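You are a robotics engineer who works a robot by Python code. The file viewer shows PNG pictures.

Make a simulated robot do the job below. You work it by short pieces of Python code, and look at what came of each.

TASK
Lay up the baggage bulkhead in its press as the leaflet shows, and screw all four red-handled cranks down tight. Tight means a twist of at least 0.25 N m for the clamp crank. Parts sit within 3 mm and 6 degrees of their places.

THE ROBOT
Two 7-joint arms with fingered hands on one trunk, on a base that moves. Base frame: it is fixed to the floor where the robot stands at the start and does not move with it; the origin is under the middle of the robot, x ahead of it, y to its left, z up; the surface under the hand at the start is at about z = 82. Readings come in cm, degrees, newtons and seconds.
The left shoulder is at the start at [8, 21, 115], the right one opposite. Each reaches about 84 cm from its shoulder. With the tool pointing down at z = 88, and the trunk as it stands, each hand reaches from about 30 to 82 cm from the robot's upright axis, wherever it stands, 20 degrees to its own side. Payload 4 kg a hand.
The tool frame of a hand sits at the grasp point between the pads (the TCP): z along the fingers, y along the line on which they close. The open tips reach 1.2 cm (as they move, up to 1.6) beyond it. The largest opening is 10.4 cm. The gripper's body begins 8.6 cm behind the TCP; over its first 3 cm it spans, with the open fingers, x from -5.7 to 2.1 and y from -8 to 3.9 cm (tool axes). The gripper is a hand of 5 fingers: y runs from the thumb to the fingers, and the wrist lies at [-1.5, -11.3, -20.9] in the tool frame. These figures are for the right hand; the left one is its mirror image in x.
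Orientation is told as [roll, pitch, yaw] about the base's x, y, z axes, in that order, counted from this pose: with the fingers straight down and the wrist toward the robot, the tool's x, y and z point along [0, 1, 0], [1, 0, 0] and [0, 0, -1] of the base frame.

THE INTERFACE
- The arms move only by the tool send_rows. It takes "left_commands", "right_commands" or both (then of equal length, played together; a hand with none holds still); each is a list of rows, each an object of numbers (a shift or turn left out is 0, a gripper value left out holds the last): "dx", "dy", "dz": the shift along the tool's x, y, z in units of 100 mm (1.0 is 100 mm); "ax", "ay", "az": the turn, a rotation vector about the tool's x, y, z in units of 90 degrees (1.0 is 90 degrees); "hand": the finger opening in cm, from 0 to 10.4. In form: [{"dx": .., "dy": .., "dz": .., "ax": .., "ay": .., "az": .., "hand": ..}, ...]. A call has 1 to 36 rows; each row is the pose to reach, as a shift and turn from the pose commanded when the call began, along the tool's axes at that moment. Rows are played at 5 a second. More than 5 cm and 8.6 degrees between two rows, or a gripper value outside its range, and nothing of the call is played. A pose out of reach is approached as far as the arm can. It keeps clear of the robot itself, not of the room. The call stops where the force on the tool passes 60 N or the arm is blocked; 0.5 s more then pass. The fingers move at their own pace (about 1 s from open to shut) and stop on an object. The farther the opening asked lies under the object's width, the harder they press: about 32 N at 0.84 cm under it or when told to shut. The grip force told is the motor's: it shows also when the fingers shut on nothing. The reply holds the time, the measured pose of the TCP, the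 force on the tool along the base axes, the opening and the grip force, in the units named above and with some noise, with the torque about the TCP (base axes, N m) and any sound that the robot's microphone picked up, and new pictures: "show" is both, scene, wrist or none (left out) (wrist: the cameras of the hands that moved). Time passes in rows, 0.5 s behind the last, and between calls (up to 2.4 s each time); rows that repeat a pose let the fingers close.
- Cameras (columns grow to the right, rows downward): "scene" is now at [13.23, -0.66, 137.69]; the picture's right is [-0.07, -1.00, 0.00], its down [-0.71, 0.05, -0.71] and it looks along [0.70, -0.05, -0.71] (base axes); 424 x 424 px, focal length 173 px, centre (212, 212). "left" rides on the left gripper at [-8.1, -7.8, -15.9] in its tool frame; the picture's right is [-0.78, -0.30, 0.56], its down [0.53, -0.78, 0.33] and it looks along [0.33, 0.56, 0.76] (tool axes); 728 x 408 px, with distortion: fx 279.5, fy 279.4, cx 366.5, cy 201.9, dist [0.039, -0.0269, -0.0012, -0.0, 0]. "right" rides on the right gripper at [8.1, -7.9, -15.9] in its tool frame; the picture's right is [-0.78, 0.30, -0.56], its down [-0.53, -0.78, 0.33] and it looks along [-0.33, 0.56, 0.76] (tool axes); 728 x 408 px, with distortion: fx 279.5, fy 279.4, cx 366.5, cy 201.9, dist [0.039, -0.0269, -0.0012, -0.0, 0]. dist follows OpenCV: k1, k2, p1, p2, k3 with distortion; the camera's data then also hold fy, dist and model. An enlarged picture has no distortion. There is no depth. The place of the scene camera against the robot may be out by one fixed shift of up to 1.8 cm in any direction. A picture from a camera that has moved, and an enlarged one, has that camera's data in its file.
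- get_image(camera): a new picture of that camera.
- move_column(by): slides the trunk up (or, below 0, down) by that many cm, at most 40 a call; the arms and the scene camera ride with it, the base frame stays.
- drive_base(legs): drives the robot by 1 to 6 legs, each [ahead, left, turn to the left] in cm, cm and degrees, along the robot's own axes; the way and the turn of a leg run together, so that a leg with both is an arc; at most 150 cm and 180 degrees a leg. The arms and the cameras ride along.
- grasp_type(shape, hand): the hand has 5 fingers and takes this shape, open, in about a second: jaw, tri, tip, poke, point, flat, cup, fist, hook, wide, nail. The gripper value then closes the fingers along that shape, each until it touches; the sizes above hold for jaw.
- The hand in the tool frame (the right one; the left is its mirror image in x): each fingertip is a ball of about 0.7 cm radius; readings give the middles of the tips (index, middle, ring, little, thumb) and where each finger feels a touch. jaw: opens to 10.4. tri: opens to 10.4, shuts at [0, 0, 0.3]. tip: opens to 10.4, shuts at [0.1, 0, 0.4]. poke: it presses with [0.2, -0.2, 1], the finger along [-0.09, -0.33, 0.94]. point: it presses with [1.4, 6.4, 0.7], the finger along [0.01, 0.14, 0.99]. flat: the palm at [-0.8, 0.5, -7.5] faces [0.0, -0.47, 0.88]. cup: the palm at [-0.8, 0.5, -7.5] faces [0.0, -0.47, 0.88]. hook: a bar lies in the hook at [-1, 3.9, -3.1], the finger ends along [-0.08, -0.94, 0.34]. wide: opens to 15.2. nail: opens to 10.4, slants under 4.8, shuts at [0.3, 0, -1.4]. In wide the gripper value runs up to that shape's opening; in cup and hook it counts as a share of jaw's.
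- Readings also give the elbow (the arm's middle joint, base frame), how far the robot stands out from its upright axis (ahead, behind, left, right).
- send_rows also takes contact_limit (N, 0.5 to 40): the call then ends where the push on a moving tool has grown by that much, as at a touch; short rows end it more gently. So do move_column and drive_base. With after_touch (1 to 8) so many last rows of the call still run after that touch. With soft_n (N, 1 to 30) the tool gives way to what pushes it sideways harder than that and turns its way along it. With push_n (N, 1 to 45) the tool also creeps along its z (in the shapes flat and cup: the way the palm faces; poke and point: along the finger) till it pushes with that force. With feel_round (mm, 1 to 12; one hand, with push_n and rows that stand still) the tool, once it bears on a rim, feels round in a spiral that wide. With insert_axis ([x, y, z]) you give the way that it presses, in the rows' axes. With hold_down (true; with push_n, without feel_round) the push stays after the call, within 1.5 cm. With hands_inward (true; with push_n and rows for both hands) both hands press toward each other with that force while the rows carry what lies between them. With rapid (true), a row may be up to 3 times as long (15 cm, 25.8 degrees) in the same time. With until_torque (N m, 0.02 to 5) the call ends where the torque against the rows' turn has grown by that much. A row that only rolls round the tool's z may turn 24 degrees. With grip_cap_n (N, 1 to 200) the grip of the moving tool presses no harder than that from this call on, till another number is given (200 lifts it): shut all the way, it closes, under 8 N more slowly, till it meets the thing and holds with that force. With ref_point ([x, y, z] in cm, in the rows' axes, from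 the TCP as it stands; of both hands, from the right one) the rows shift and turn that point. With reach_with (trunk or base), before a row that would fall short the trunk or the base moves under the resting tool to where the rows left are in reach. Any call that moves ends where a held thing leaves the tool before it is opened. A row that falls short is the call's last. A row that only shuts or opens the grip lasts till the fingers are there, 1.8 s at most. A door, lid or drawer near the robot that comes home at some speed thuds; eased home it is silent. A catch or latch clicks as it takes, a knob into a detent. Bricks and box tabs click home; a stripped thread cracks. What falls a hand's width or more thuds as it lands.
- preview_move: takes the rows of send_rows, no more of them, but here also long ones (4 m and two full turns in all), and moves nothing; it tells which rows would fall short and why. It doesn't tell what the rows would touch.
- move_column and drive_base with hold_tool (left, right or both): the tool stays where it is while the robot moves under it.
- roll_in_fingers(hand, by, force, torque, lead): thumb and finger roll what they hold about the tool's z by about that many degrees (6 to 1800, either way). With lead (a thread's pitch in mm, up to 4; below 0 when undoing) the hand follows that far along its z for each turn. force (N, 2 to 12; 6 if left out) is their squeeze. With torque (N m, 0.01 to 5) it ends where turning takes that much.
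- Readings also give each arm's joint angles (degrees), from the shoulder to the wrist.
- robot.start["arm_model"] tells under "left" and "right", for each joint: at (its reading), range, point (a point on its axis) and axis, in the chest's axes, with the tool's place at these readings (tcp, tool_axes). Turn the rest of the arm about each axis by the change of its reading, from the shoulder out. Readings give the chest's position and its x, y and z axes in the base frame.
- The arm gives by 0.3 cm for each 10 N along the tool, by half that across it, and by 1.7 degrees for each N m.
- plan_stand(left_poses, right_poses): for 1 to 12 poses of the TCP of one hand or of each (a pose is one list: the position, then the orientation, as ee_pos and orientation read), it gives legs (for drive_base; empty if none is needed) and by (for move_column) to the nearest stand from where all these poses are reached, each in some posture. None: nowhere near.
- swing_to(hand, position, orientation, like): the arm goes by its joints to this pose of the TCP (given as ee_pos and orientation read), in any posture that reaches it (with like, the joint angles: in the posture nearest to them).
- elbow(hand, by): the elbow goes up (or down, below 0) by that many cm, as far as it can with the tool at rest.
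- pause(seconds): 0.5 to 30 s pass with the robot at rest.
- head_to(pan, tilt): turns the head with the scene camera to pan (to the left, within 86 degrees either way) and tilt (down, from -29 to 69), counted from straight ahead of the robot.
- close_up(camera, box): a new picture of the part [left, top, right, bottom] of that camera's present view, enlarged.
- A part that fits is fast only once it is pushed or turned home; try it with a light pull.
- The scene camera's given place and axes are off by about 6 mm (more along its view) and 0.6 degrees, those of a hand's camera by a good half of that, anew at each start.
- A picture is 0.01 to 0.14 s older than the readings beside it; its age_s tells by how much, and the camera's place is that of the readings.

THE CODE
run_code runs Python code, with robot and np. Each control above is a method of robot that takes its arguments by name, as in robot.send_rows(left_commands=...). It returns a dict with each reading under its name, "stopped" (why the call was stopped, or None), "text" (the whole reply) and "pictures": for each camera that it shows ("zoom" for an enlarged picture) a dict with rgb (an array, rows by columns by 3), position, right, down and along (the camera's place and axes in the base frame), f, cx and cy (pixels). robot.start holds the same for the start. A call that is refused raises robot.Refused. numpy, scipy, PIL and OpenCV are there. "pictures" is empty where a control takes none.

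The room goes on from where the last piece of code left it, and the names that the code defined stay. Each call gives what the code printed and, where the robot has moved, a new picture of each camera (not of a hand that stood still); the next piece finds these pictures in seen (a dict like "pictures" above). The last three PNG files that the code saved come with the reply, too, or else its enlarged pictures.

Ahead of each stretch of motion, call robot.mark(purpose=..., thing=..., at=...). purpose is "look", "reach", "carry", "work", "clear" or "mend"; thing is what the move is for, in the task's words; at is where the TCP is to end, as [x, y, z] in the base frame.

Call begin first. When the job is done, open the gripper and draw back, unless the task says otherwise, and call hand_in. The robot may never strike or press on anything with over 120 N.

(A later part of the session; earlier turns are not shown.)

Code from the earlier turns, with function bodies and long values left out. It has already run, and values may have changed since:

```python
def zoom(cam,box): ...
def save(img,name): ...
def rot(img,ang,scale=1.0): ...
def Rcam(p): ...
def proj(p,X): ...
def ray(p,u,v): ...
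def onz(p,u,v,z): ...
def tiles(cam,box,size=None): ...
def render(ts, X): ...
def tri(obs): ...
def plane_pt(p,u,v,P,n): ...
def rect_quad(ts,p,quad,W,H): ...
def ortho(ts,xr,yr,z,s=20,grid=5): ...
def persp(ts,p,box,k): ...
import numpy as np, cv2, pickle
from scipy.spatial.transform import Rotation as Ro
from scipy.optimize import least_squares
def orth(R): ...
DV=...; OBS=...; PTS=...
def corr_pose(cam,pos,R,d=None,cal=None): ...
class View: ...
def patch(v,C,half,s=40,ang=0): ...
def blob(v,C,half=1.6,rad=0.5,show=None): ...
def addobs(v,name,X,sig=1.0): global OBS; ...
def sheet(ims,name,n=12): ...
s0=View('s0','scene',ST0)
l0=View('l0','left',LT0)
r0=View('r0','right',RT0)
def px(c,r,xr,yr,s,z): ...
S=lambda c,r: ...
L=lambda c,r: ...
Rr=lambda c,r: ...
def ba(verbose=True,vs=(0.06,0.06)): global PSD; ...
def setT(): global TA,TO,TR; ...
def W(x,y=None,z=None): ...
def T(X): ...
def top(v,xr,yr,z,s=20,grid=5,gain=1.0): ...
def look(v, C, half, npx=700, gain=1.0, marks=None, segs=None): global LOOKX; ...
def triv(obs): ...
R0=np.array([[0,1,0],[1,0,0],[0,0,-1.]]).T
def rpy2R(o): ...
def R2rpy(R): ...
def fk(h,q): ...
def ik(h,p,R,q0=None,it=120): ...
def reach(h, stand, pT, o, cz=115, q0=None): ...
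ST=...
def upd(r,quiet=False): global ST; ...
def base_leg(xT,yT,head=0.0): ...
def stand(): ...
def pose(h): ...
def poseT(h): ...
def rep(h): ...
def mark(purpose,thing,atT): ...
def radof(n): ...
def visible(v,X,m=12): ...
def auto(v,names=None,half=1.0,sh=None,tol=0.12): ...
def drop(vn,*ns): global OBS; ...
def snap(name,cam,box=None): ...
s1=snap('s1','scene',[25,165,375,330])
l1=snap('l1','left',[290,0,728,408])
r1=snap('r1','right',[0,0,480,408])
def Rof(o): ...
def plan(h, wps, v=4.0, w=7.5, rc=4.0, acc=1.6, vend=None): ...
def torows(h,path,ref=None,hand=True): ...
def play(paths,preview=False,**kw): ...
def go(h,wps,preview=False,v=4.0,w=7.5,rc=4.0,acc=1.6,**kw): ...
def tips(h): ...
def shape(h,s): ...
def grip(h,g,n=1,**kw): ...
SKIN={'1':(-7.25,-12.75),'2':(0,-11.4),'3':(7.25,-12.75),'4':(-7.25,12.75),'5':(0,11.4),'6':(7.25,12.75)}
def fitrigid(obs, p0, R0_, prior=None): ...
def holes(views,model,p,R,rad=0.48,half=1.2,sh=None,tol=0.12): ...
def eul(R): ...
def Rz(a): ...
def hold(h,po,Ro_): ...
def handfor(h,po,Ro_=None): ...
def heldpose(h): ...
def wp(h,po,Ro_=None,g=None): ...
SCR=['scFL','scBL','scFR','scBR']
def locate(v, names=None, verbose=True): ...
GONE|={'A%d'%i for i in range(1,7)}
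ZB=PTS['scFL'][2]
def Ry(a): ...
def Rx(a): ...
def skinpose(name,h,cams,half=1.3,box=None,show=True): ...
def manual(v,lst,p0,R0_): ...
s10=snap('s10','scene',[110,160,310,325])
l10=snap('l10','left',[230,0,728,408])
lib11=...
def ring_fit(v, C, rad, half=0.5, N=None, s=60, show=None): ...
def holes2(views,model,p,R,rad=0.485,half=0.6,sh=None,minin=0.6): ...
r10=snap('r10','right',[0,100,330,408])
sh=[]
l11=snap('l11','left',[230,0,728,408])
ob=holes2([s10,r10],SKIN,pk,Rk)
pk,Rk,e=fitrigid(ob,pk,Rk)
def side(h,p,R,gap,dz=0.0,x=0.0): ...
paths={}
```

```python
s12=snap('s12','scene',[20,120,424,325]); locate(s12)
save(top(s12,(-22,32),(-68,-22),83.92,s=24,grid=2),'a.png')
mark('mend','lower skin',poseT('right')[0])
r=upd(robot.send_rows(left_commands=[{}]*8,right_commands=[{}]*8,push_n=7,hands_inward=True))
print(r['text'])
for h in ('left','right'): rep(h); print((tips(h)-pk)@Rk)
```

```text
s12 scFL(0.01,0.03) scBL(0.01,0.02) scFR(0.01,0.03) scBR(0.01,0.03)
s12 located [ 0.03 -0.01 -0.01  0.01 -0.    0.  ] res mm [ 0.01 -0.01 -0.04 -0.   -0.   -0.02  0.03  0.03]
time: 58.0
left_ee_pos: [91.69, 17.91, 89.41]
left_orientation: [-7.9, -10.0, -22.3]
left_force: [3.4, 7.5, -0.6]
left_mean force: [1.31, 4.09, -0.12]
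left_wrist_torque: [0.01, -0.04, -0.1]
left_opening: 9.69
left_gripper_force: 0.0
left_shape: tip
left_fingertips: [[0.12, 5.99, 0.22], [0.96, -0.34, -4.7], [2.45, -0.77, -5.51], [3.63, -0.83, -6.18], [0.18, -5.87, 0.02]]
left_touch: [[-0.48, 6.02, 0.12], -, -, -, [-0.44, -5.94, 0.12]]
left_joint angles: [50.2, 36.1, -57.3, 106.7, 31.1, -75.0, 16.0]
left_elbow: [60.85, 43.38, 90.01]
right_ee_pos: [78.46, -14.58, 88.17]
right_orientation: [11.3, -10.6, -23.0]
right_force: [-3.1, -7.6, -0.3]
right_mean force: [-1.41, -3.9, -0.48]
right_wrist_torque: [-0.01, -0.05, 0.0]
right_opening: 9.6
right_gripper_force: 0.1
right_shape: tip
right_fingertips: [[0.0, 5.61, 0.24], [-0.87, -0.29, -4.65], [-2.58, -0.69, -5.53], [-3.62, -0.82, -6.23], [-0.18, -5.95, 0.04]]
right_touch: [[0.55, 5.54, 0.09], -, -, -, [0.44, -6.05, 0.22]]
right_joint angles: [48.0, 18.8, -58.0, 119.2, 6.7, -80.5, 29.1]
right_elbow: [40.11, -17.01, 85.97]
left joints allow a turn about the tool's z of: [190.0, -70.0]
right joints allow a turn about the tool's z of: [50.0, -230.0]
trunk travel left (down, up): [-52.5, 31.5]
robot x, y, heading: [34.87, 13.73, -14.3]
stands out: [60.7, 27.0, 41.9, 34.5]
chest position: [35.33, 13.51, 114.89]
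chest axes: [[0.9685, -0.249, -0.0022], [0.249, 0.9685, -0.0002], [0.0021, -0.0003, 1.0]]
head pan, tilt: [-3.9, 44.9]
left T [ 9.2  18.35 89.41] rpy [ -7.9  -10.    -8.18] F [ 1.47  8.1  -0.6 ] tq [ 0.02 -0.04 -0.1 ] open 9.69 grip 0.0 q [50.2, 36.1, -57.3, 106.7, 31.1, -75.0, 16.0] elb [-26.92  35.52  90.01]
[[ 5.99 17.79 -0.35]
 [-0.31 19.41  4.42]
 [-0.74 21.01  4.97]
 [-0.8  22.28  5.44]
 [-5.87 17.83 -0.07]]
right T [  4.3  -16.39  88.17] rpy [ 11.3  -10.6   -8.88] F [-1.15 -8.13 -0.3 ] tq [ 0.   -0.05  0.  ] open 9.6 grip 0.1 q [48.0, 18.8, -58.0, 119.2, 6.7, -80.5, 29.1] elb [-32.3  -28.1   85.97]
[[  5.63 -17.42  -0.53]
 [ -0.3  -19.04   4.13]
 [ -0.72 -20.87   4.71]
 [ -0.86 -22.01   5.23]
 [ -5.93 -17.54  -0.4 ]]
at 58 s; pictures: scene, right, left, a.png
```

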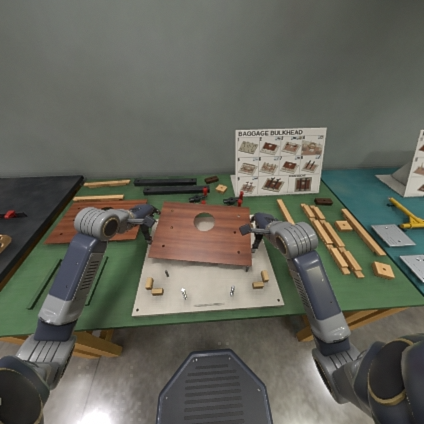

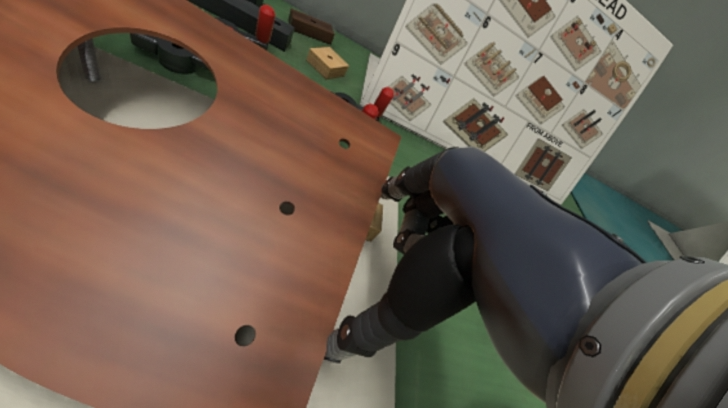

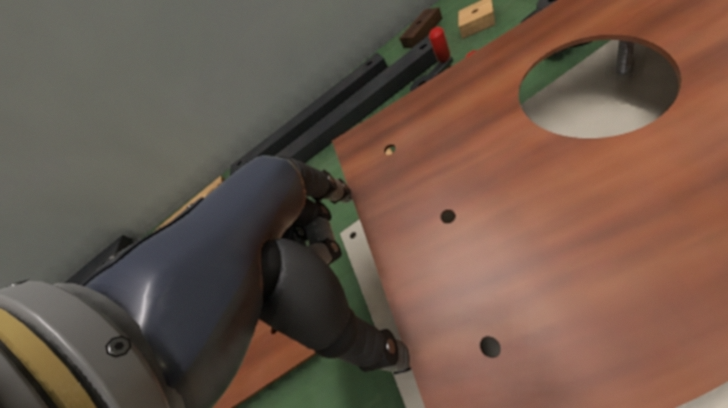

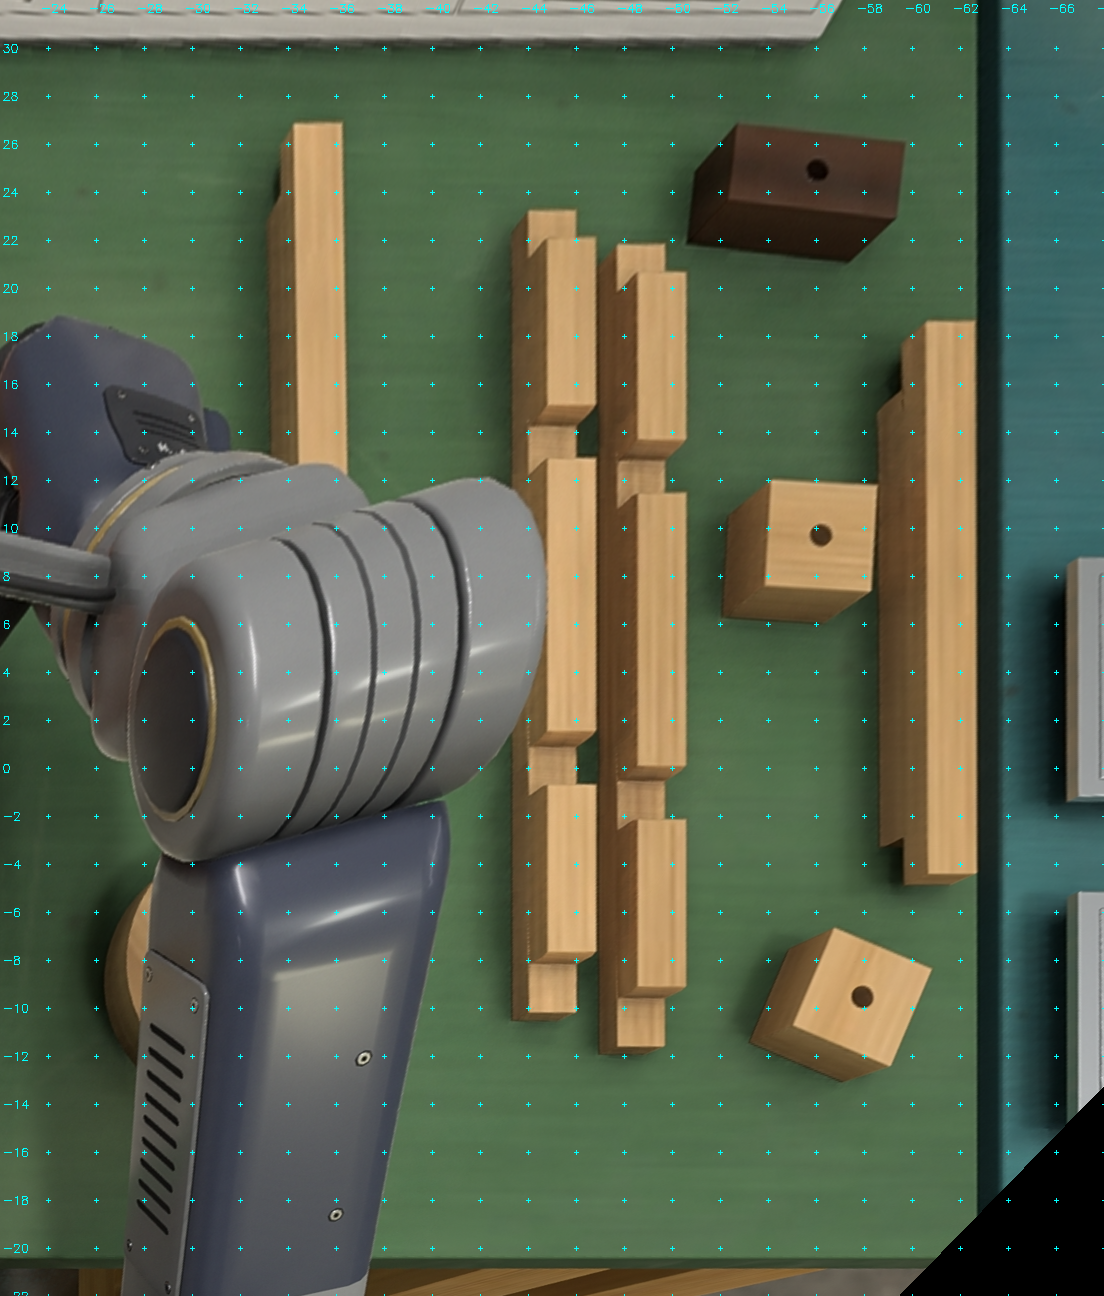

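```python
lib12=r'''
def objpath(p0,Rs,wps,v=2.0,w=4.0,rc=2.0,acc=0.6):
    global poseT
    keep=poseT; poseT=lambda h:(p0,Rs)
    try: path=plan('left',[(p,R,None) for p,R in wps],v,w,rc,acc)
    finally: poseT=keep
    return [(p,R) for p,R,g in path]
def carry2(p0,Rs,wps,preview=False,v=2.0,w=4.0,rc=2.0,acc=0.6,**kw):
    op=objpath(p0,Rs,wps,v,w,rc,acc); paths={}
    for h in ('left','right'):
        hold(h,p0,Rs); paths[h]=[handfor(h,p,R)+(None,) for p,R in op]
    return play(paths,preview,**kw)
BOX={'scene':[120,170,300,325],'left':[230,0,728,408],'right':[0,0,500,408]}
def skinfit(name,p0,R0_,cams=('scene',),half=0.7,box=None):
    vs=[]
    for c in cams:
        v=snap(c[0]+name,c,(box or BOX)[c]); 
        if c=='scene': locate(v)
        vs.append(v)
    sh=[]; ob=holes2(vs,SKIN,p0,R0_,sh=sh,half=half,rad=0.475)
    if sh: sheet(sh,'a.png',9)
    p,R,e=fitrigid(ob,p0,R0_); print('skin',p,eul(R),e.ravel())
    return p,R,vs
'''
open('lib12.py','w').write(lib12); exec(lib12)
pk,Rk,vs=skinfit('13',pk,Rk)
wl=[(pk+[-0.2,0,2.3],Rk),(np.array([0,0,91.4]),np.eye(3)),(np.array([0,0,ZB+3.3+1.0+0.4]),np.eye(3))]
carry2(pk,Rk,wl,preview=True)
mark('carry','lower skin',handfor('right',*wl[-1])[0])
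r=carry2(pk,Rk,wl,v=1.5,w=3,rc=1.5,acc=0.5,push_n=8,hands_inward=True)
print(ST['left_touch'],ST['right_touch'])
pk,Rk,vs=skinfit('14',*wl[-1],cams=('scene','left','right'))
```

```text
s13 scFL(0.01,0.03) scBL(0.01,0.02) scFR(0.01,0.03)
s13 located [ 0.02  0.01 -0.01 -0.01 -0.01  0.  ] res mm [ 0.02 -0.   -0.01 -0.01  0.    0.01]
skin [ 6.83  0.85 89.01] [  1.66 -10.64  -8.54] [ 0.04 -0.09 -0.08  0.14  0.03 -0.03 -0.03 -0.    0.01  0.05  0.02 -0.05]
10 rows: every row is in reach
left fingertips at the last pose, as now bent (base frame): [[87.9, 17.5, 88.1], [82.3, 20.7, 92.8], [82.4, 22.5, 93.3], [82.6, 23.6, 93.8], [76.6, 20.4, 88.3]]
right fingertips at the last pose, as now bent (base frame): [[79.7, -15.6, 88.1], [73.3, -15.7, 92.7], [72.5, -17.3, 93.3], [72.1, -18.5, 93.8], [68.2, -12.8, 88.1]]
| left joints allow a turn about the tool's z of: [220.0, -40.0] / right joints allow a turn about the tool's z of: [40.0, -220.0]
left T [-0.14 17.49 88.39] rpy [-9.7   0.5   0.82] F [-0.74  6.21  0.8 ] tq [0.01 0.02 0.29] open 9.79 grip 0.0 q [54.1, 27.2, -60.5, 121.7, 23.4, -94.4, 26.6] elb [-30.44  32.56  87.88]
right T [ -0.13 -17.51  88.33] rpy [ 9.7   0.4  -0.88] F [-0.01 -7.74  0.8 ] tq [-0.03  0.27 -0.38] open 9.68 grip 0.0 q [49.4, 24.2, -53.6, 121.1, 21.5, -95.4, 22.2] elb [-30.75 -30.31  87.36]
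[[-0.5, 4.68, 0.52], None, None, None, None] [[0.36, 4.88, 0.41], None, None, None, [0.21, -6.01, 0.85]]
s14 scFL(0.01,0.03) scBL(0.01,0.03) scFR(0.02,0.03) scBR(0.01,0.03)
s14 located [ 0.03  0.02 -0.01 -0.01 -0.   -0.  ] res mm [ 0.03 -0.01 -0.01 -0.02  0.01  0.03 -0.02 -0.01]
skin [-0.72  0.05 89.34] [ 4.33 -0.44 -0.19] [ 0.24 -0.44 -0.05  0.14 -0.7  -0.24]
at 68 s; pictures: scene, right, left, a.png
```

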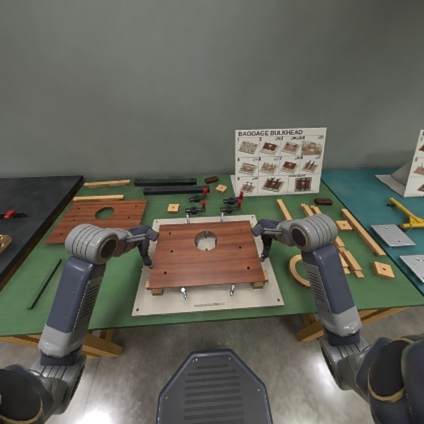

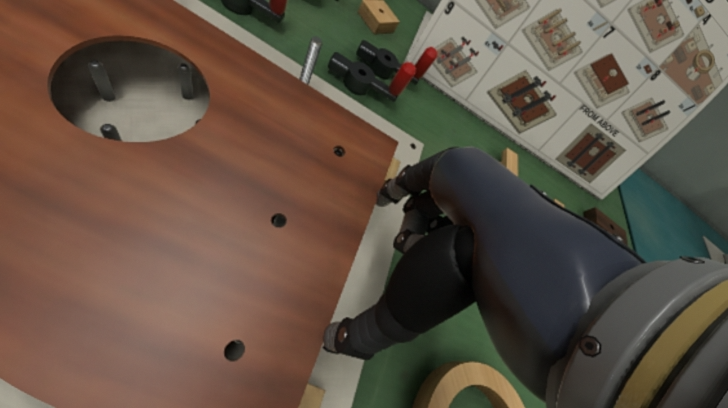

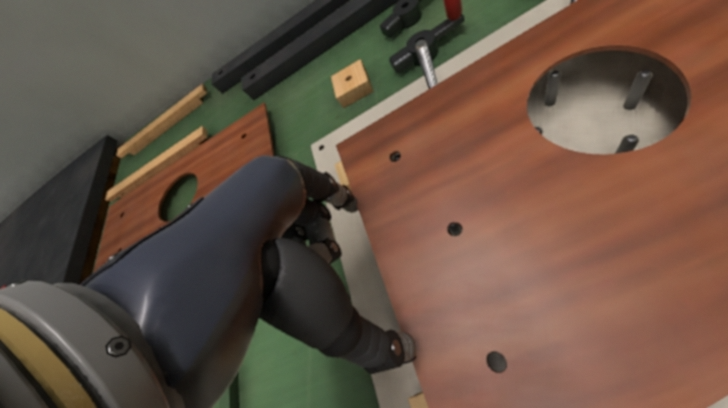

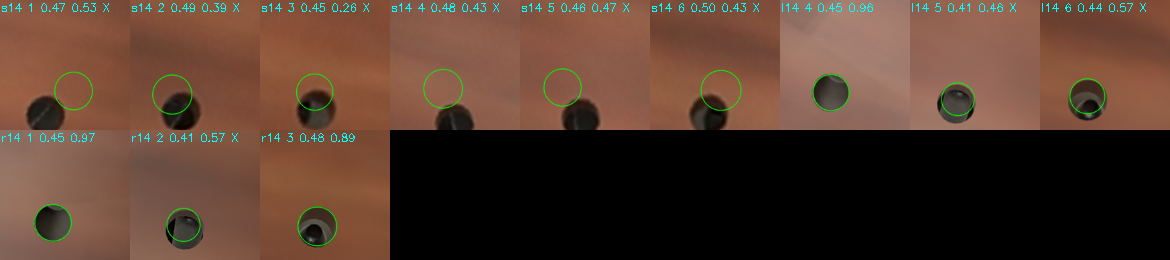

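```python
s14,l14,r14=vs
for v in (l14,r14): locate(v,SCR+['ck1','ck2','ck3','ck4','lb1','lb2'])
sh=[]; p0=np.array([-0.8,0,87.6]); ob=holes2(vs,SKIN,p0,np.eye(3),sh=sh,half=0.8,rad=0.475,minin=0.5); sheet(sh,'a.png',6)
pk,Rk,e=fitrigid(ob,p0,np.eye(3)); print('skin',pk,eul(Rk),e.ravel())
for h in ('left','right'): print(ST[h+'_fingertips'],'\n',(tips(h)-pk)@Rk)
save(look(s14,W(0,0,87.5),(25,19),1200,gain=1.3),'b.png')
save(np.hstack([look(l14,W(0,17,87.5),9,700,gain=1.5),look(r14,W(0,-17,87.5),9,700,gain=1.5)]),'c.png')
```

```text
l14 scBL(-0.07,0.17) ck2(0.09,0.23) lb1(-0.01,0.21)
l14 located [ 0.08 -0.09 -0.02 -0.02 -0.05 -0.26] res mm [-0.02 -0.05  0.07  0.02 -0.03  0.01]
r14 scBR(0.13,-0.04) ck3(0.22,-0.03) ck4(0.21,-0.01) lb2(0.22,0.00)
r14 located [-0.07  0.06  0.02  0.02 -0.02  0.02] res mm [ 0.05 -0.1  -0.34  0.08  0.05  0.1   0.06 -0.06]
skin [-0.81  0.03 87.79] [-0.98 -3.5  -0.23] [-1.56 -0.   -1.11 -0.02 -1.25 -1.57 -0.55 -0.08 -0.45  0.15 -0.11 -0.69  1.09 -0.99  0.56 -0.33  1.7   1.23  0.06  0.82  0.19  0.29  0.03  0.09]
[[-0.18, 4.72, 0.5], [0.96, -0.34, -4.7], [2.45, -0.77, -5.51], [3.63, -0.83, -6.18], [0.05, -5.86, 0.12]] 
 [[ 5.31 17.29  0.07]
 [ 0.57 19.11  5.38]
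 [ 0.15 20.7   5.98]
 [ 0.1  21.96  6.47]
 [-5.22 17.37  1.14]]
[[0.03, 4.91, 0.54], [-0.87, -0.29, -4.65], [-2.58, -0.69, -5.53], [-3.62, -0.82, -6.23], [0.14, -6.02, 0.16]] 
 [[  5.65 -17.46  -0.66]
 [  0.78 -19.26   4.61]
 [  0.4  -21.1    5.19]
 [  0.29 -22.25   5.69]
 [ -5.23 -17.32   0.47]]
at 68 s; pictures: a.png, b.png, c.png
```

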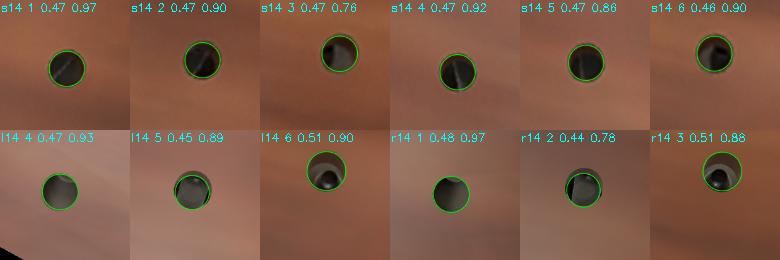

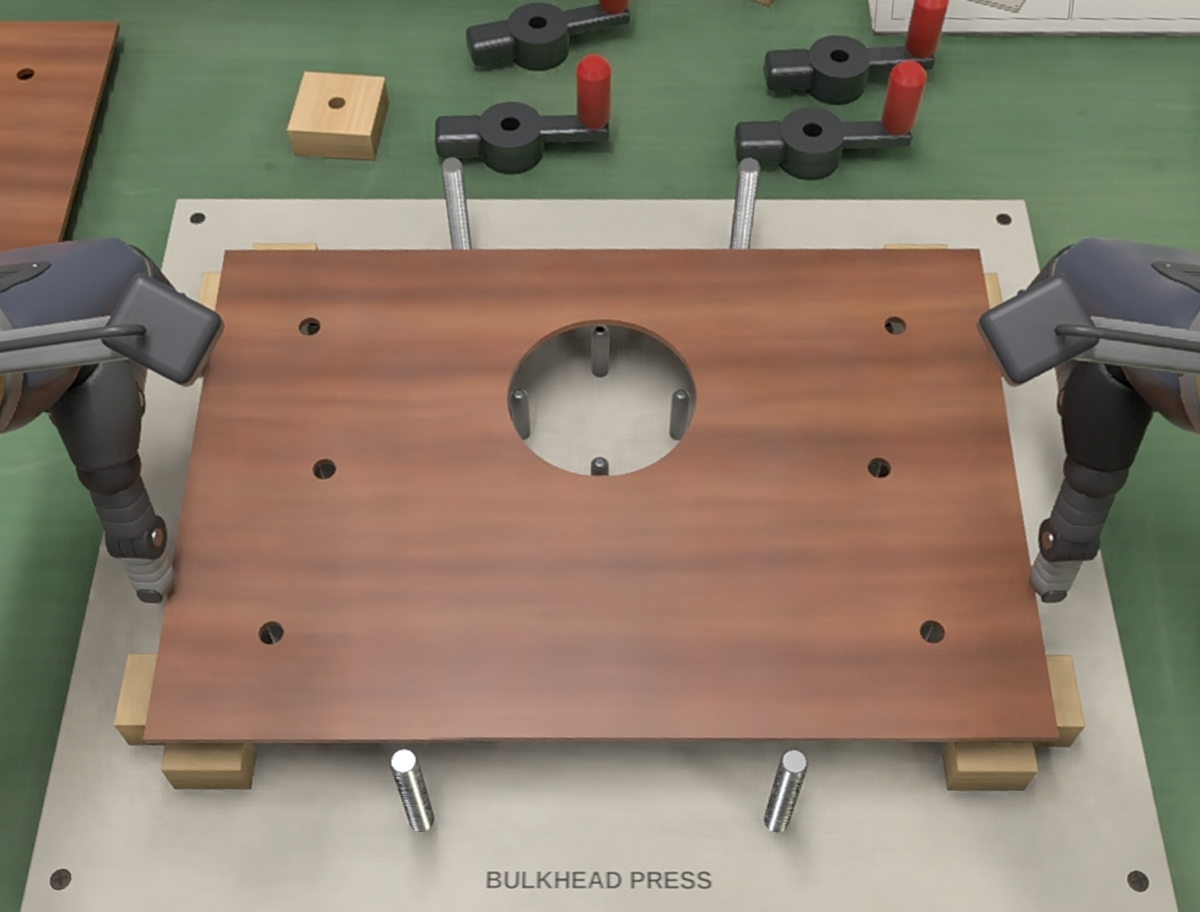

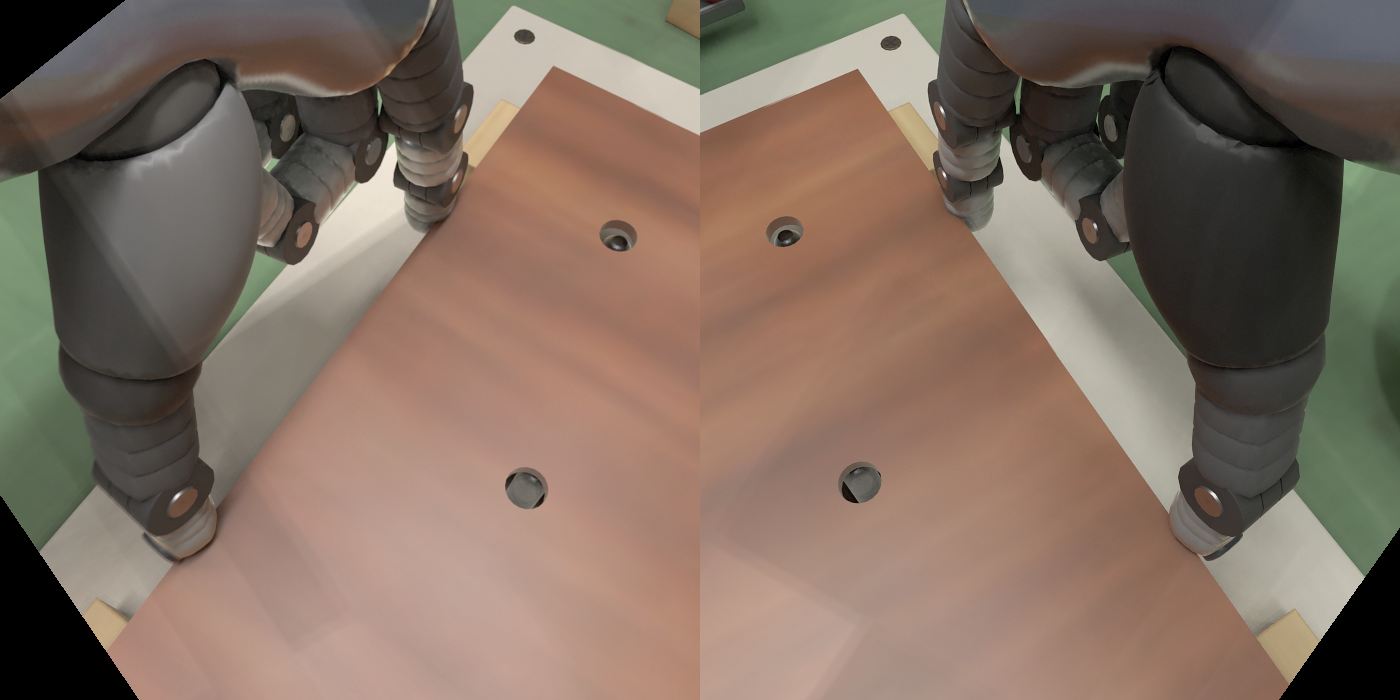

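```python
obs_=[o for o in ob if o[0] is s14]
pk,Rk,e=fitrigid(obs_,p0,np.eye(3)); print('skin',pk,eul(Rk),e.ravel())
obs_=[o for o in ob if o[0] is s14 or o[2][0]<-1]
pk2,Rk2,e=fitrigid(obs_,p0,np.eye(3)); print('skin',pk2,eul(Rk2),e.ravel())
for k,q in SKIN.items(): print(k,pk+Rk@np.array([*q,-0.4]),pk2+Rk2@np.array([*q,-0.4]))
# pin tip heights from the first views
ims=[]
for v,(x,y) in [(s1,(-7.25,12.75)),(l1,(7.25,12.75)),(r1,(7.25,-12.75)),(r0,(-7.25,-12.75)),(s1,(7.14,0)),(l14,(3.62,-3.52))]:
    ims.append(look(v,W(x,y,ZB+2.2),2.2,380,gain=1.5,marks=[W(x,y,ZB+3.3),W(x,y,ZB)]))
sheet(ims,'a.png',3)
```

```text
skin [-0.92 -0.07 87.89] [-0.3  -2.49  0.03] [ 0.15 -0.03  0.02  0.52 -0.66 -0.22 -0.13 -0.1   0.02  0.32  0.17 -0.1 ]
skin [-0.89 -0.03 87.87] [-0.97 -2.68 -0.29] [-0.46 -0.03 -0.2   0.25 -0.41 -0.8  -0.42 -0.24  0.    0.3   0.59 -0.06  2.17 -0.09  0.18  2.35]
1 [ -8.14 -12.83  87.25] [ -8.19 -12.75  87.35]
2 [ -0.9  -11.48  87.56] [ -0.94 -11.44  87.67]
3 [  6.35 -12.82  87.88] [  6.3  -12.83  88.03]
4 [-8.15 12.67 87.11] [-8.04 12.74 86.92]
5 [-0.91 11.32 87.44] [-0.8  11.36 87.28]
6 [ 6.34 12.68 87.74] [ 6.45 12.67 87.59]
at 68 s; pictures: a.png
```

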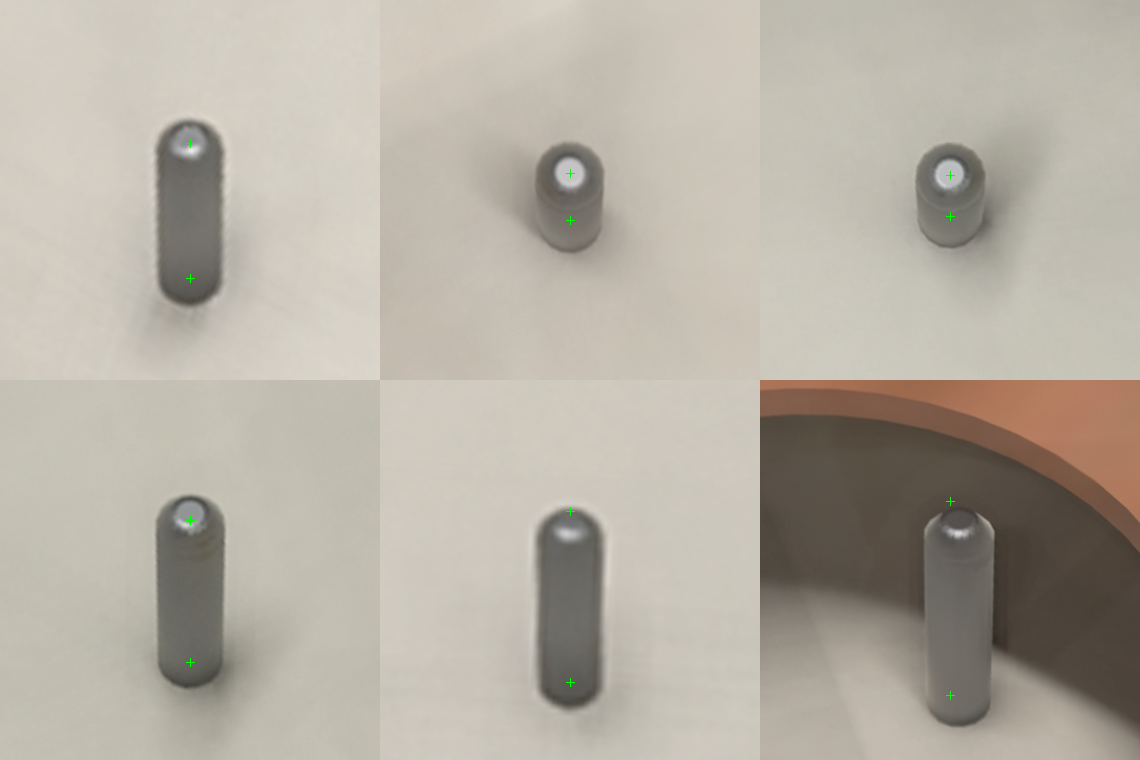

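```python
def shift2(ds,v=0.5,acc=0.3,rc=0.3,out=None,**kw):
    paths={}
    for h in ('left','right'):
        p,R=poseT(h); s=1 if h=='left' else -1
        paths[h]=[(a,b,None) for a,b,c in plan(h,[(p+np.array(d,float)+[0,s*(out[i] if out else 0),0],None,None) for i,d in enumerate(ds)],v=v,acc=acc,rc=rc)]
    return play(paths,**kw)
mark('carry','lower skin',(0.8,-17.5,85))
r=shift2([(0.9,0.07,-0.1),(0.9,0.07,-1.1)],v=0.35,contact_limit=5)
print(ST['left_touch'],ST['right_touch'])
pk,Rk,vs=skinfit('15',np.array([0,0,86.5]),Ry(-3),half=0.9)
save(look(vs[0],W(0,0,86.5),(25,19),1200,gain=1.3),'b.png')
```

```text
| left joints allow a turn about the tool's z of: [210.0, -40.0] / right joints allow a turn about the tool's z of: [40.0, -210.0]
left T [ 0.66 17.62 87.2 ] rpy [-9.6   0.7   1.12] F [ 0.71  9.46 -0.1 ] tq [0.08 0.01 0.42] open 9.53 grip 0.0 q [54.0, 26.3, -60.8, 119.1, 22.2, -91.8, 25.7] elb [-30.47  32.03  87.67]
right T [  0.73 -17.48  87.22] rpy [ 9.5   0.1  -0.38] F [-1.54 -9.46  0.2 ] tq [-0.05 -0.04 -0.12] open 8.65 grip 0.1 q [49.4, 23.0, -54.1, 118.7, 20.4, -92.2, 20.5] elb [-31.25 -29.73  86.78]
[[-0.49, 4.8, 0.39], None, None, None, None] [[0.48, 4.94, 0.43], None, None, None, [0.34, -6.09, 0.87]]
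s15 scFL(0.01,0.03) scBL(0.01,0.02) scFR(0.01,0.02) scBR(0.02,0.03)
s15 located [ 0.03  0.02  0.   -0.01  0.    0.  ] res mm [ 0.05 -0.02 -0.08  0.01 -0.02  0.    0.05  0.02]
skin [ 0.04  0.07 86.75] [-0.17 -3.55  0.08] [ 0.01 -0.05 -0.01  0.11 -0.   -0.05 -0.01 -0.04  0.01  0.06 -0.   -0.02]
at 71 s; pictures: scene, right, left, a.png, b.png
```

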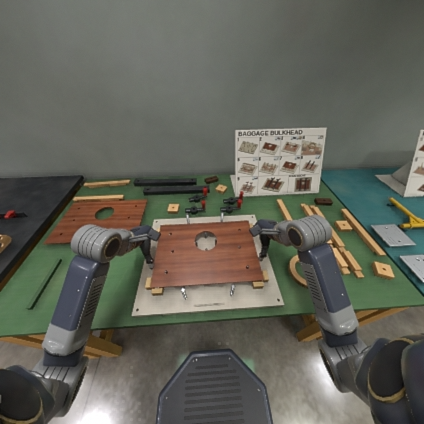

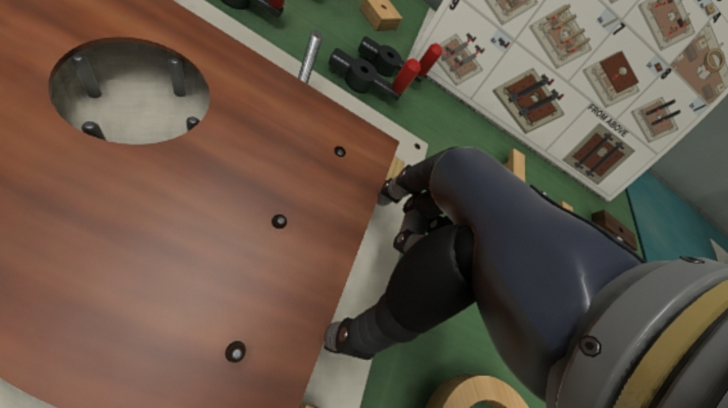

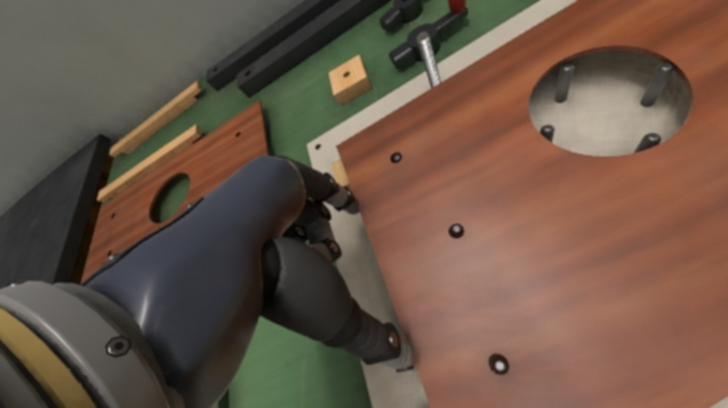

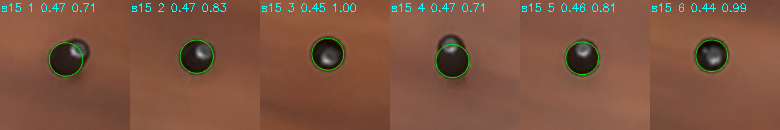

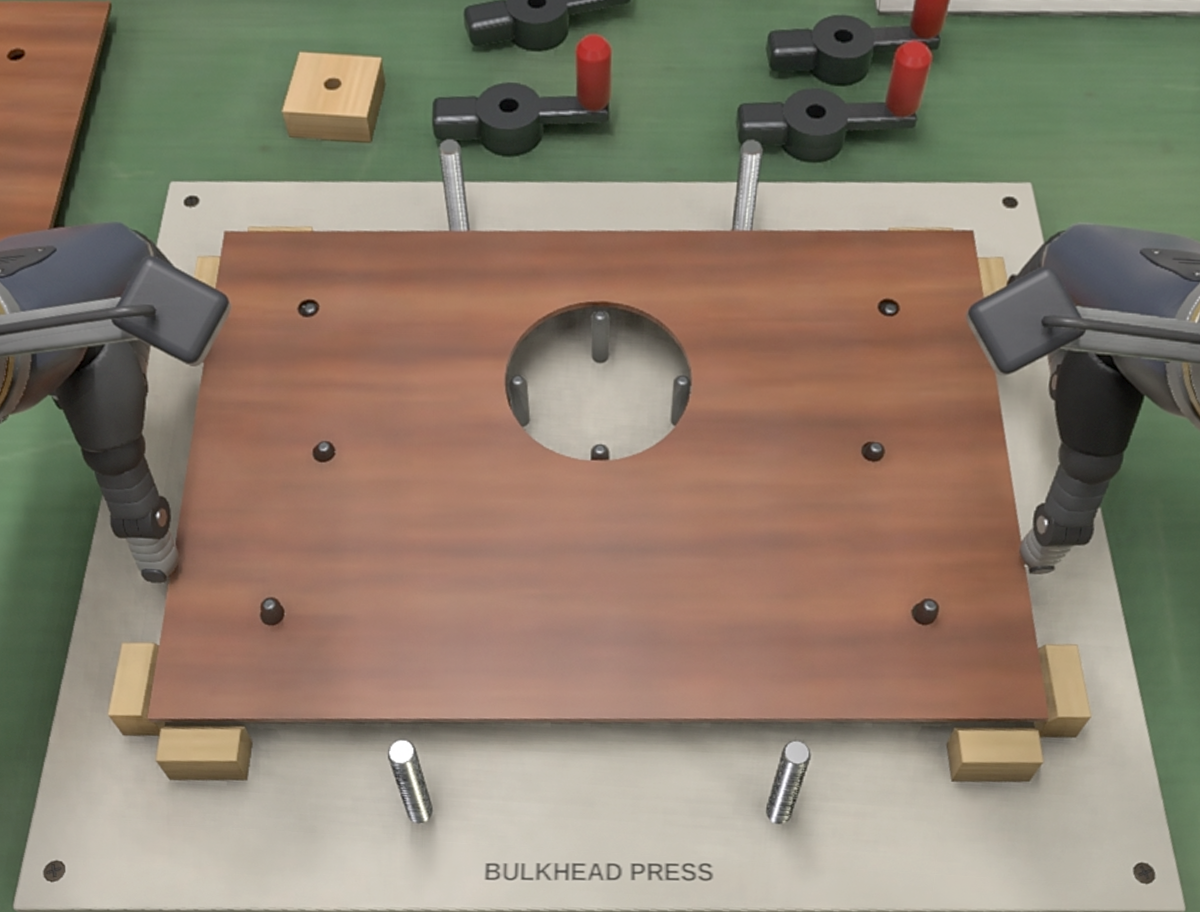

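```python
print(tips('left')[[0,4]],tips('right')[[0,4]])
mark('carry','lower skin',(0.7,-17.5,85.1))
r=shift2([(0,-0.03,-2.05)],v=0.5,contact_limit=5)
print(tips('left')[[0,4]],tips('right')[[0,4]])
mark('clear','lower skin',(0.7,-20,90))
r=shift2([(0,0,0),(0,0,5)],out=[1.4,2.5],v=1.5,acc=0.5,rc=0.6)
pk,Rk,vs=skinfit('16',np.array([0,0,ZB+0.4]),np.eye(3),half=0.3)
save(look(vs[0],W(0,0,84.5),(25,19),1200,gain=1.3),'b.png')
```

```text
[[ 5.46 17.62 86.61]
 [-5.2  17.54 87.14]] [[  5.68 -17.4   86.74]
 [ -4.84 -17.42  87.12]]
| left joints allow a turn about the tool's z of: [210.0, -50.0] / right joints allow a turn about the tool's z of: [50.0, -210.0]
left T [ 0.65 17.62 85.29] rpy [-9.7   0.7   1.02] F [ 0.25  8.83 -0.5 ] tq [0.04 0.06 0.38] open 9.21 grip 0.0 q [56.7, 21.8, -62.9, 117.9, 19.3, -88.6, 22.2] elb [-32.5   31.03  87.02]
right T [  0.72 -17.48  85.26] rpy [ 9.6   0.5  -0.78] F [ 1.13 -7.76  1.5 ] tq [ 0.01  0.3  -0.31] open 8.69 grip 0.1 q [51.0, 19.1, -55.2, 117.2, 18.0, -89.1, 17.9] elb [-32.9  -28.63  86.46]
[[ 5.68 17.53 84.74]
 [-5.21 17.54 85.23]] [[  5.84 -17.51  84.86]
 [ -4.88 -17.09  85.16]]
| left joints allow a turn about the tool's z of: [210.0, -40.0] / right joints allow a turn about the tool's z of: [40.0, -210.0]
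left T [ 0.74 19.64 90.22] rpy [-10.     0.6    0.02] F [ 0.02 -0.1  -0.5 ] tq [ 0.   -0.04  0.  ] open 9.52 grip 0.0 q [54.6, 32.3, -55.7, 120.1, 30.3, -96.1, 24.6] elb [-29.03  34.33  89.02]
right T [  0.68 -19.54  90.14] rpy [9.8  0.1  0.02] F [ 0.39 -0.31 -0.2 ] tq [ 0.    0.02 -0.02] open 10.08 grip 0.0 q [50.5, 29.2, -50.1, 119.7, 28.0, -96.8, 20.5] elb [-29.29 -32.32  88.17]
s16 scFL(0.01,0.03) scBL(0.01,0.02) scFR(0.01,0.02) scBR(0.01,0.03)
s16 located [ 0.03  0.02 -0.01 -0.01  0.   -0.  ] res mm [ 0.02  0.01 -0.03 -0.01 -0.01 -0.01  0.02  0.02]
skin [ 0.02  0.04 84.27] [-0.01  0.05 -0.04] [-0.02  0.02  0.04 -0.01  0.05 -0.03 -0.05  0.01 -0.01  0.01]
at 76 s; pictures: scene, right, left, a.png, b.png
```

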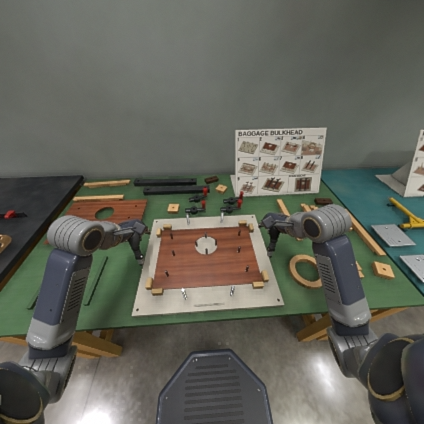

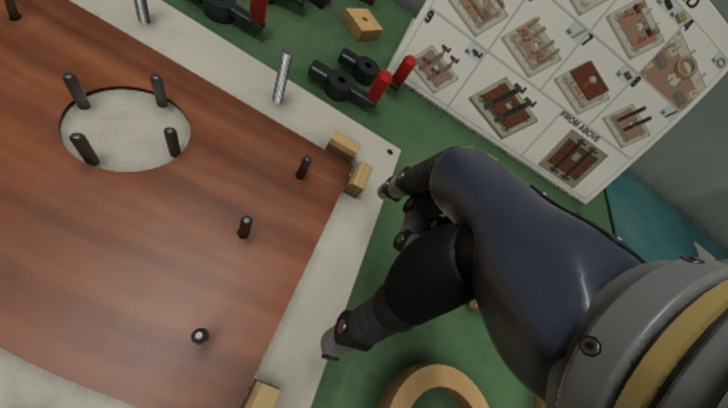

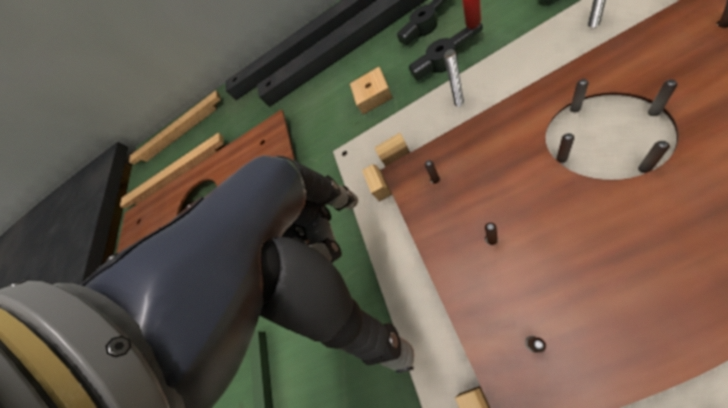

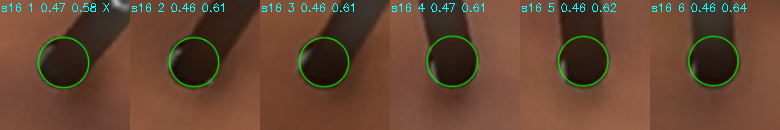

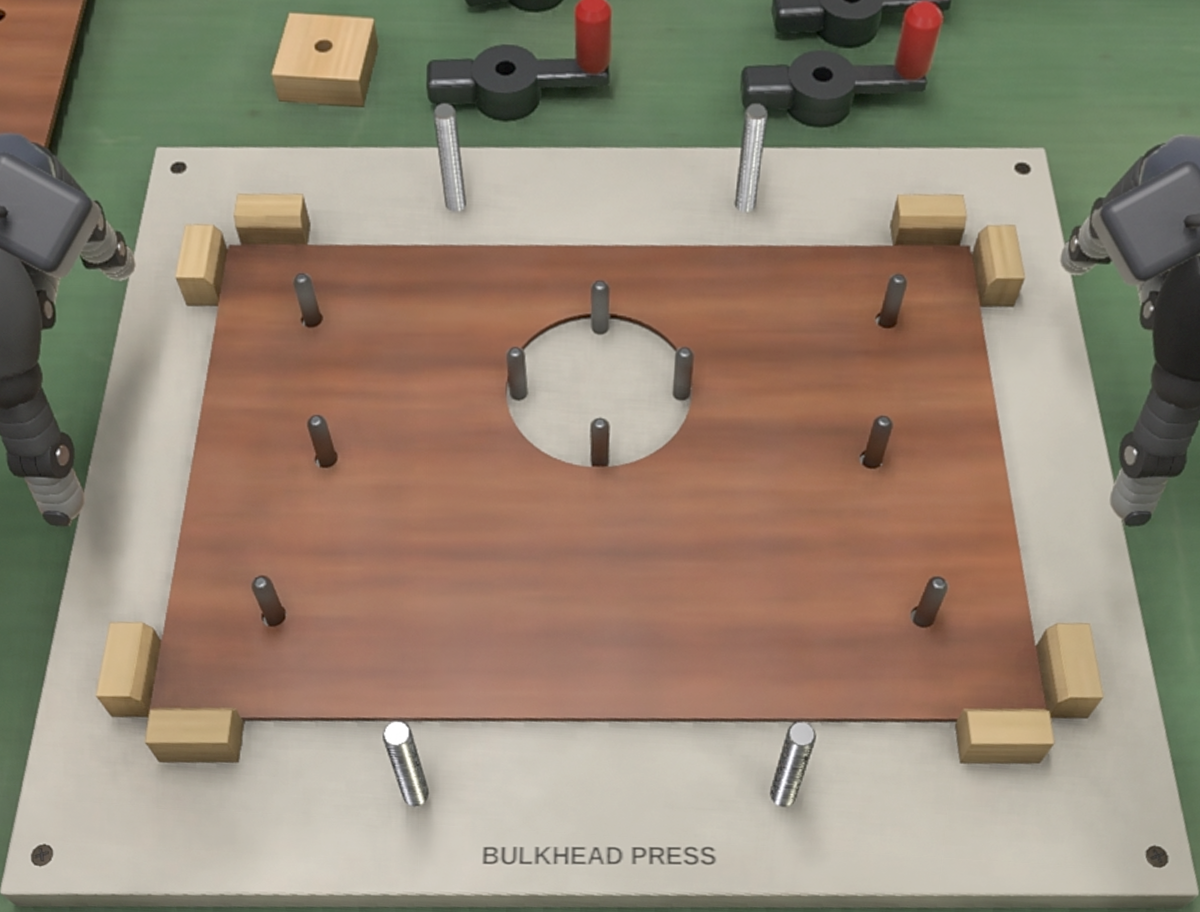

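```python
lib13=r'''
ZS=ZB+0.4
PINT={'pBL':(7.25,12.75,3.4),'pML':(0,11.4,3.4),'pFL':(-7.25,12.75,3.4),'pBR':(7.25,-12.75,3.4),'pMR':(0,-11.4,3.4),'pFR':(-7.25,-12.75,3.4),
 'qF':(0.1,0,3.1),'qB':(7.14,0,3.1),'qL':(3.62,3.52,3.1),'qR':(3.62,-3.52,3.1),'sBL':(14.3,6.8,6.15),'sBR':(14.3,-6.8,6.15),'sFL':(-14.3,6.8,6.15),'sFR':(-14.3,-6.8,6.15)}
def frad(n):
    if n in PINT: return 0.42 if n[0]=='s' else 0.175
    return {'sc':0.41,'ck':0.52,'br':0.555}.get(n[:2],0.47)
def feats(v,names,half=0.4,sh=None,minin=0.72):
    got=[]
    for n in names:
        if n in GONE or not visible(v,PTS[n],25): continue
        if v.cam=='scene' and n[0] in 'pq': continue
        s=[]; rad=frad(n); C,r,inl=ring_fit(v,PTS[n],rad,half,s=60 if rad>0.3 else 100,show=s); ok=inl>=minin and abs(r-rad)<0.045
        if sh is not None:
            cv2.putText(s[0],'%s %s %.2f %.2f%s'%(v.name,n,r,inl,'' if ok else ' X'),(1,11),0,0.36,(0,255,255),1); sh.append(s[0])
        if ok: addobs(v,n,C,1.5); got.append(n)
    return got
def loc(v,names=None,sh=None,half=0.45):
    global OBS
    names=names or [n for n in PTS if not n.startswith('_')]
    OBS=[o for o in OBS if o[0]!=v.name]
    got=feats(v,names,half,sh); obs=[o for o in OBS if o[0]==v.name]
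    pr=np.array([0.15]*3+[0.12]*3) if v.cam!='scene' else np.array([0.05]*6)
    def f(d):
        p,R=corr_pose(v.cam,v.pos0,v.R0,d); out=[d/pr]
        for o in obs:
            c=R@(PTS[o[1]]-p); out.append((c[:2]/c[2]-o[2])*c[2]/(0.012+0.0003*c[2]))
        return np.concatenate(out)
    r=least_squares(f,np.zeros(6),loss='soft_l1',f_scale=1.5); r=least_squares(f,r.x,loss='cauchy',f_scale=2.5); DV[v.name]=r.x
    e=np.linalg.norm(f(r.x)[6:].reshape(-1,2),axis=1)
    bad=[o[1] for o,k in zip(obs,e) if k>4]; drop(v.name,*bad); v.loose=2.0 if v.cam!='scene' else 1.0
    print(v.name,'loc',r.x,' '.join('%s:%.1f'%(o[1],k) for o,k in zip(obs,e)))
def edgefit(views,segs,p0,R0_,prior=(1,1,0.01,0.01,0.01,8),ws=(0.35,0.15,0.08),step=0.15,dims=None,verbose=True):
    # segs: list of (a,b) in object frame, or function(dims)->list ; returns p,R,(dims)
    x=np.zeros(6+(len(dims) if dims is not None else 0)); prior=np.array(prior,float)
    def geo(x):
        R=Ro.from_rotvec(np.radians(x[3:6])).as_matrix()@R0_; S=segs(np.array(dims)+x[6:]) if dims is not None else segs
        return p0+x[:3],R,np.array(S,float)
    S0=geo(x)[2]; ns=[max(2,int(np.linalg.norm(b-a)/step)) for a,b in S0]
    def pts(x):
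        p,R,S=geo(x); P=[]; D=[]
        for (a,b),n in zip(S,ns):
            t=(np.arange(n)+0.5)/n; P.append(a+(b-a)*t[:,None]); D.append(np.repeat(((b-a)/np.linalg.norm(b-a))[None],n,0))
        return W(p+np.concatenate(P)@R.T),np.concatenate(D)@R.T@TR.T
    for w in ws:
        P,D=pts(x); meas=[]
        for v in views:
            c=v.pose()[0]; ry=P-c; ry/=np.linalg.norm(ry,axis=1)[:,None]; N=np.cross(D,ry); N/=np.linalg.norm(N,axis=1)[:,None]
            o=np.arange(-w-0.08,w+0.0801,0.01); acc=0; okm=True
            for dd in (-0.05,0,0.05):
                im=render(v.ts(),P[:,None]+dd*D[:,None]+o[None,:,None]*N[:,None]).astype(np.float32); okm=okm&(im.max(-1).min(1)>0); acc=acc+im/3
            L=np.log(cv2.GaussianBlur(acc,(13,1),2.0)+12); g=np.linalg.norm(L[:,2:]-L[:,:-2],axis=-1); o=o[1:-1]
            g=g*(np.abs(o)<=w); k=(g*np.exp(-0.5*(o/w)**2)).argmax(1)
            for _ in range(3):
                i=np.arange(len(k)); k=np.clip(k+np.sign(g[i,np.minimum(k+1,len(o)-1)]-g[i,k]).clip(0).astype(int)-np.sign(g[i,np.maximum(k-1,0)]-g[i,k]).clip(0).astype(int),0,len(o)-1)
            gm=g[np.arange(len(k)),k]; wt=np.clip(gm/0.04,0,1)*okm*(np.abs(o[k])<w-0.011)
            Q=P+o[k][:,None]*N; n2=np.cross(D,Q-c); n2/=np.linalg.norm(n2,axis=1)[:,None]
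            meas.append((c,n2,wt*(1.0 if v.cam!='scene' else 0.6)))
        def f(x):
            P,_=pts(x); return np.concatenate([((P-c)*n2).sum(1)*wt/(w*0.2) for c,n2,wt in meas]+[x[:6]/prior,x[6:]/0.3])
        x=least_squares(f,x,loss='cauchy',f_scale=1.0,x_scale=np.r_[np.minimum(prior,1),np.ones(len(x)-6)]).x
    P,_=pts(x); p,R,S=geo(x)
    if verbose:
        inl=[' '.join('%d'%round(9*np.mean(a)) for a in np.split((np.abs(((P-c)*n2).sum(1))<0.03)&(wt>0.2),np.cumsum(ns)[:-1])) for c,n2,wt in meas]
        print('fit',p,eul(R),'' if dims is None else np.array(dims)+x[6:],'inl',inl)
    return (p,R) if dims is None else (p,R,np.array(dims)+x[6:])
def rectsegs(lx,ly,z=0,cx=0,cy=0):
    c=[(cx+lx/2,cy+ly/2,z),(cx+lx/2,cy-ly/2,z),(cx-lx/2,cy-ly/2,z),(cx-lx/2,cy+ly/2,z)]
    return [(c[i],c[(i+1)%4]) for i in range(4)]
def circsegs(r,z=0,n=16,cx=0,cy=0):
    r=r/np.sqrt((1+np.cos(np.pi/n)**2*2)/3); c=[(cx+r*np.cos(2*np.pi*i/n),cy+r*np.sin(2*np.pi*i/n),z) for i in range(n)]
    return [(c[i],c[(i+1)%n]) for i in range(n)]
def wsegs(segs,p,R): return [(W(p+R@np.array(a,float)),W(p+R@np.array(b,float))) for a,b in segs]
'''
open('lib13.py','w').write(lib13); exec(lib13)
for n,(x,y,h) in PINT.items(): PTS[n]=W(x,y,ZB+h)
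sh=[]
for v in (l0,r0,l1,r1,s0,s1): print(v.name,feats(v,list(PINT),0.3,sh))
sheet(sh,'a.png',12)
```

```text
l0 ['pMR', 'pFR', 'sBL', 'sFL']
r0 ['pBR', 'pMR', 'qF', 'qL', 'sFL']
l1 ['pBL', 'pML', 'pFL', 'qL']
r1 ['pBR', 'pMR', 'pFR', 'qB', 'qR', 'sBR']
s0 []
s1 ['sBL', 'sFL', 'sFR']
at 76 s; pictures: a.png
```

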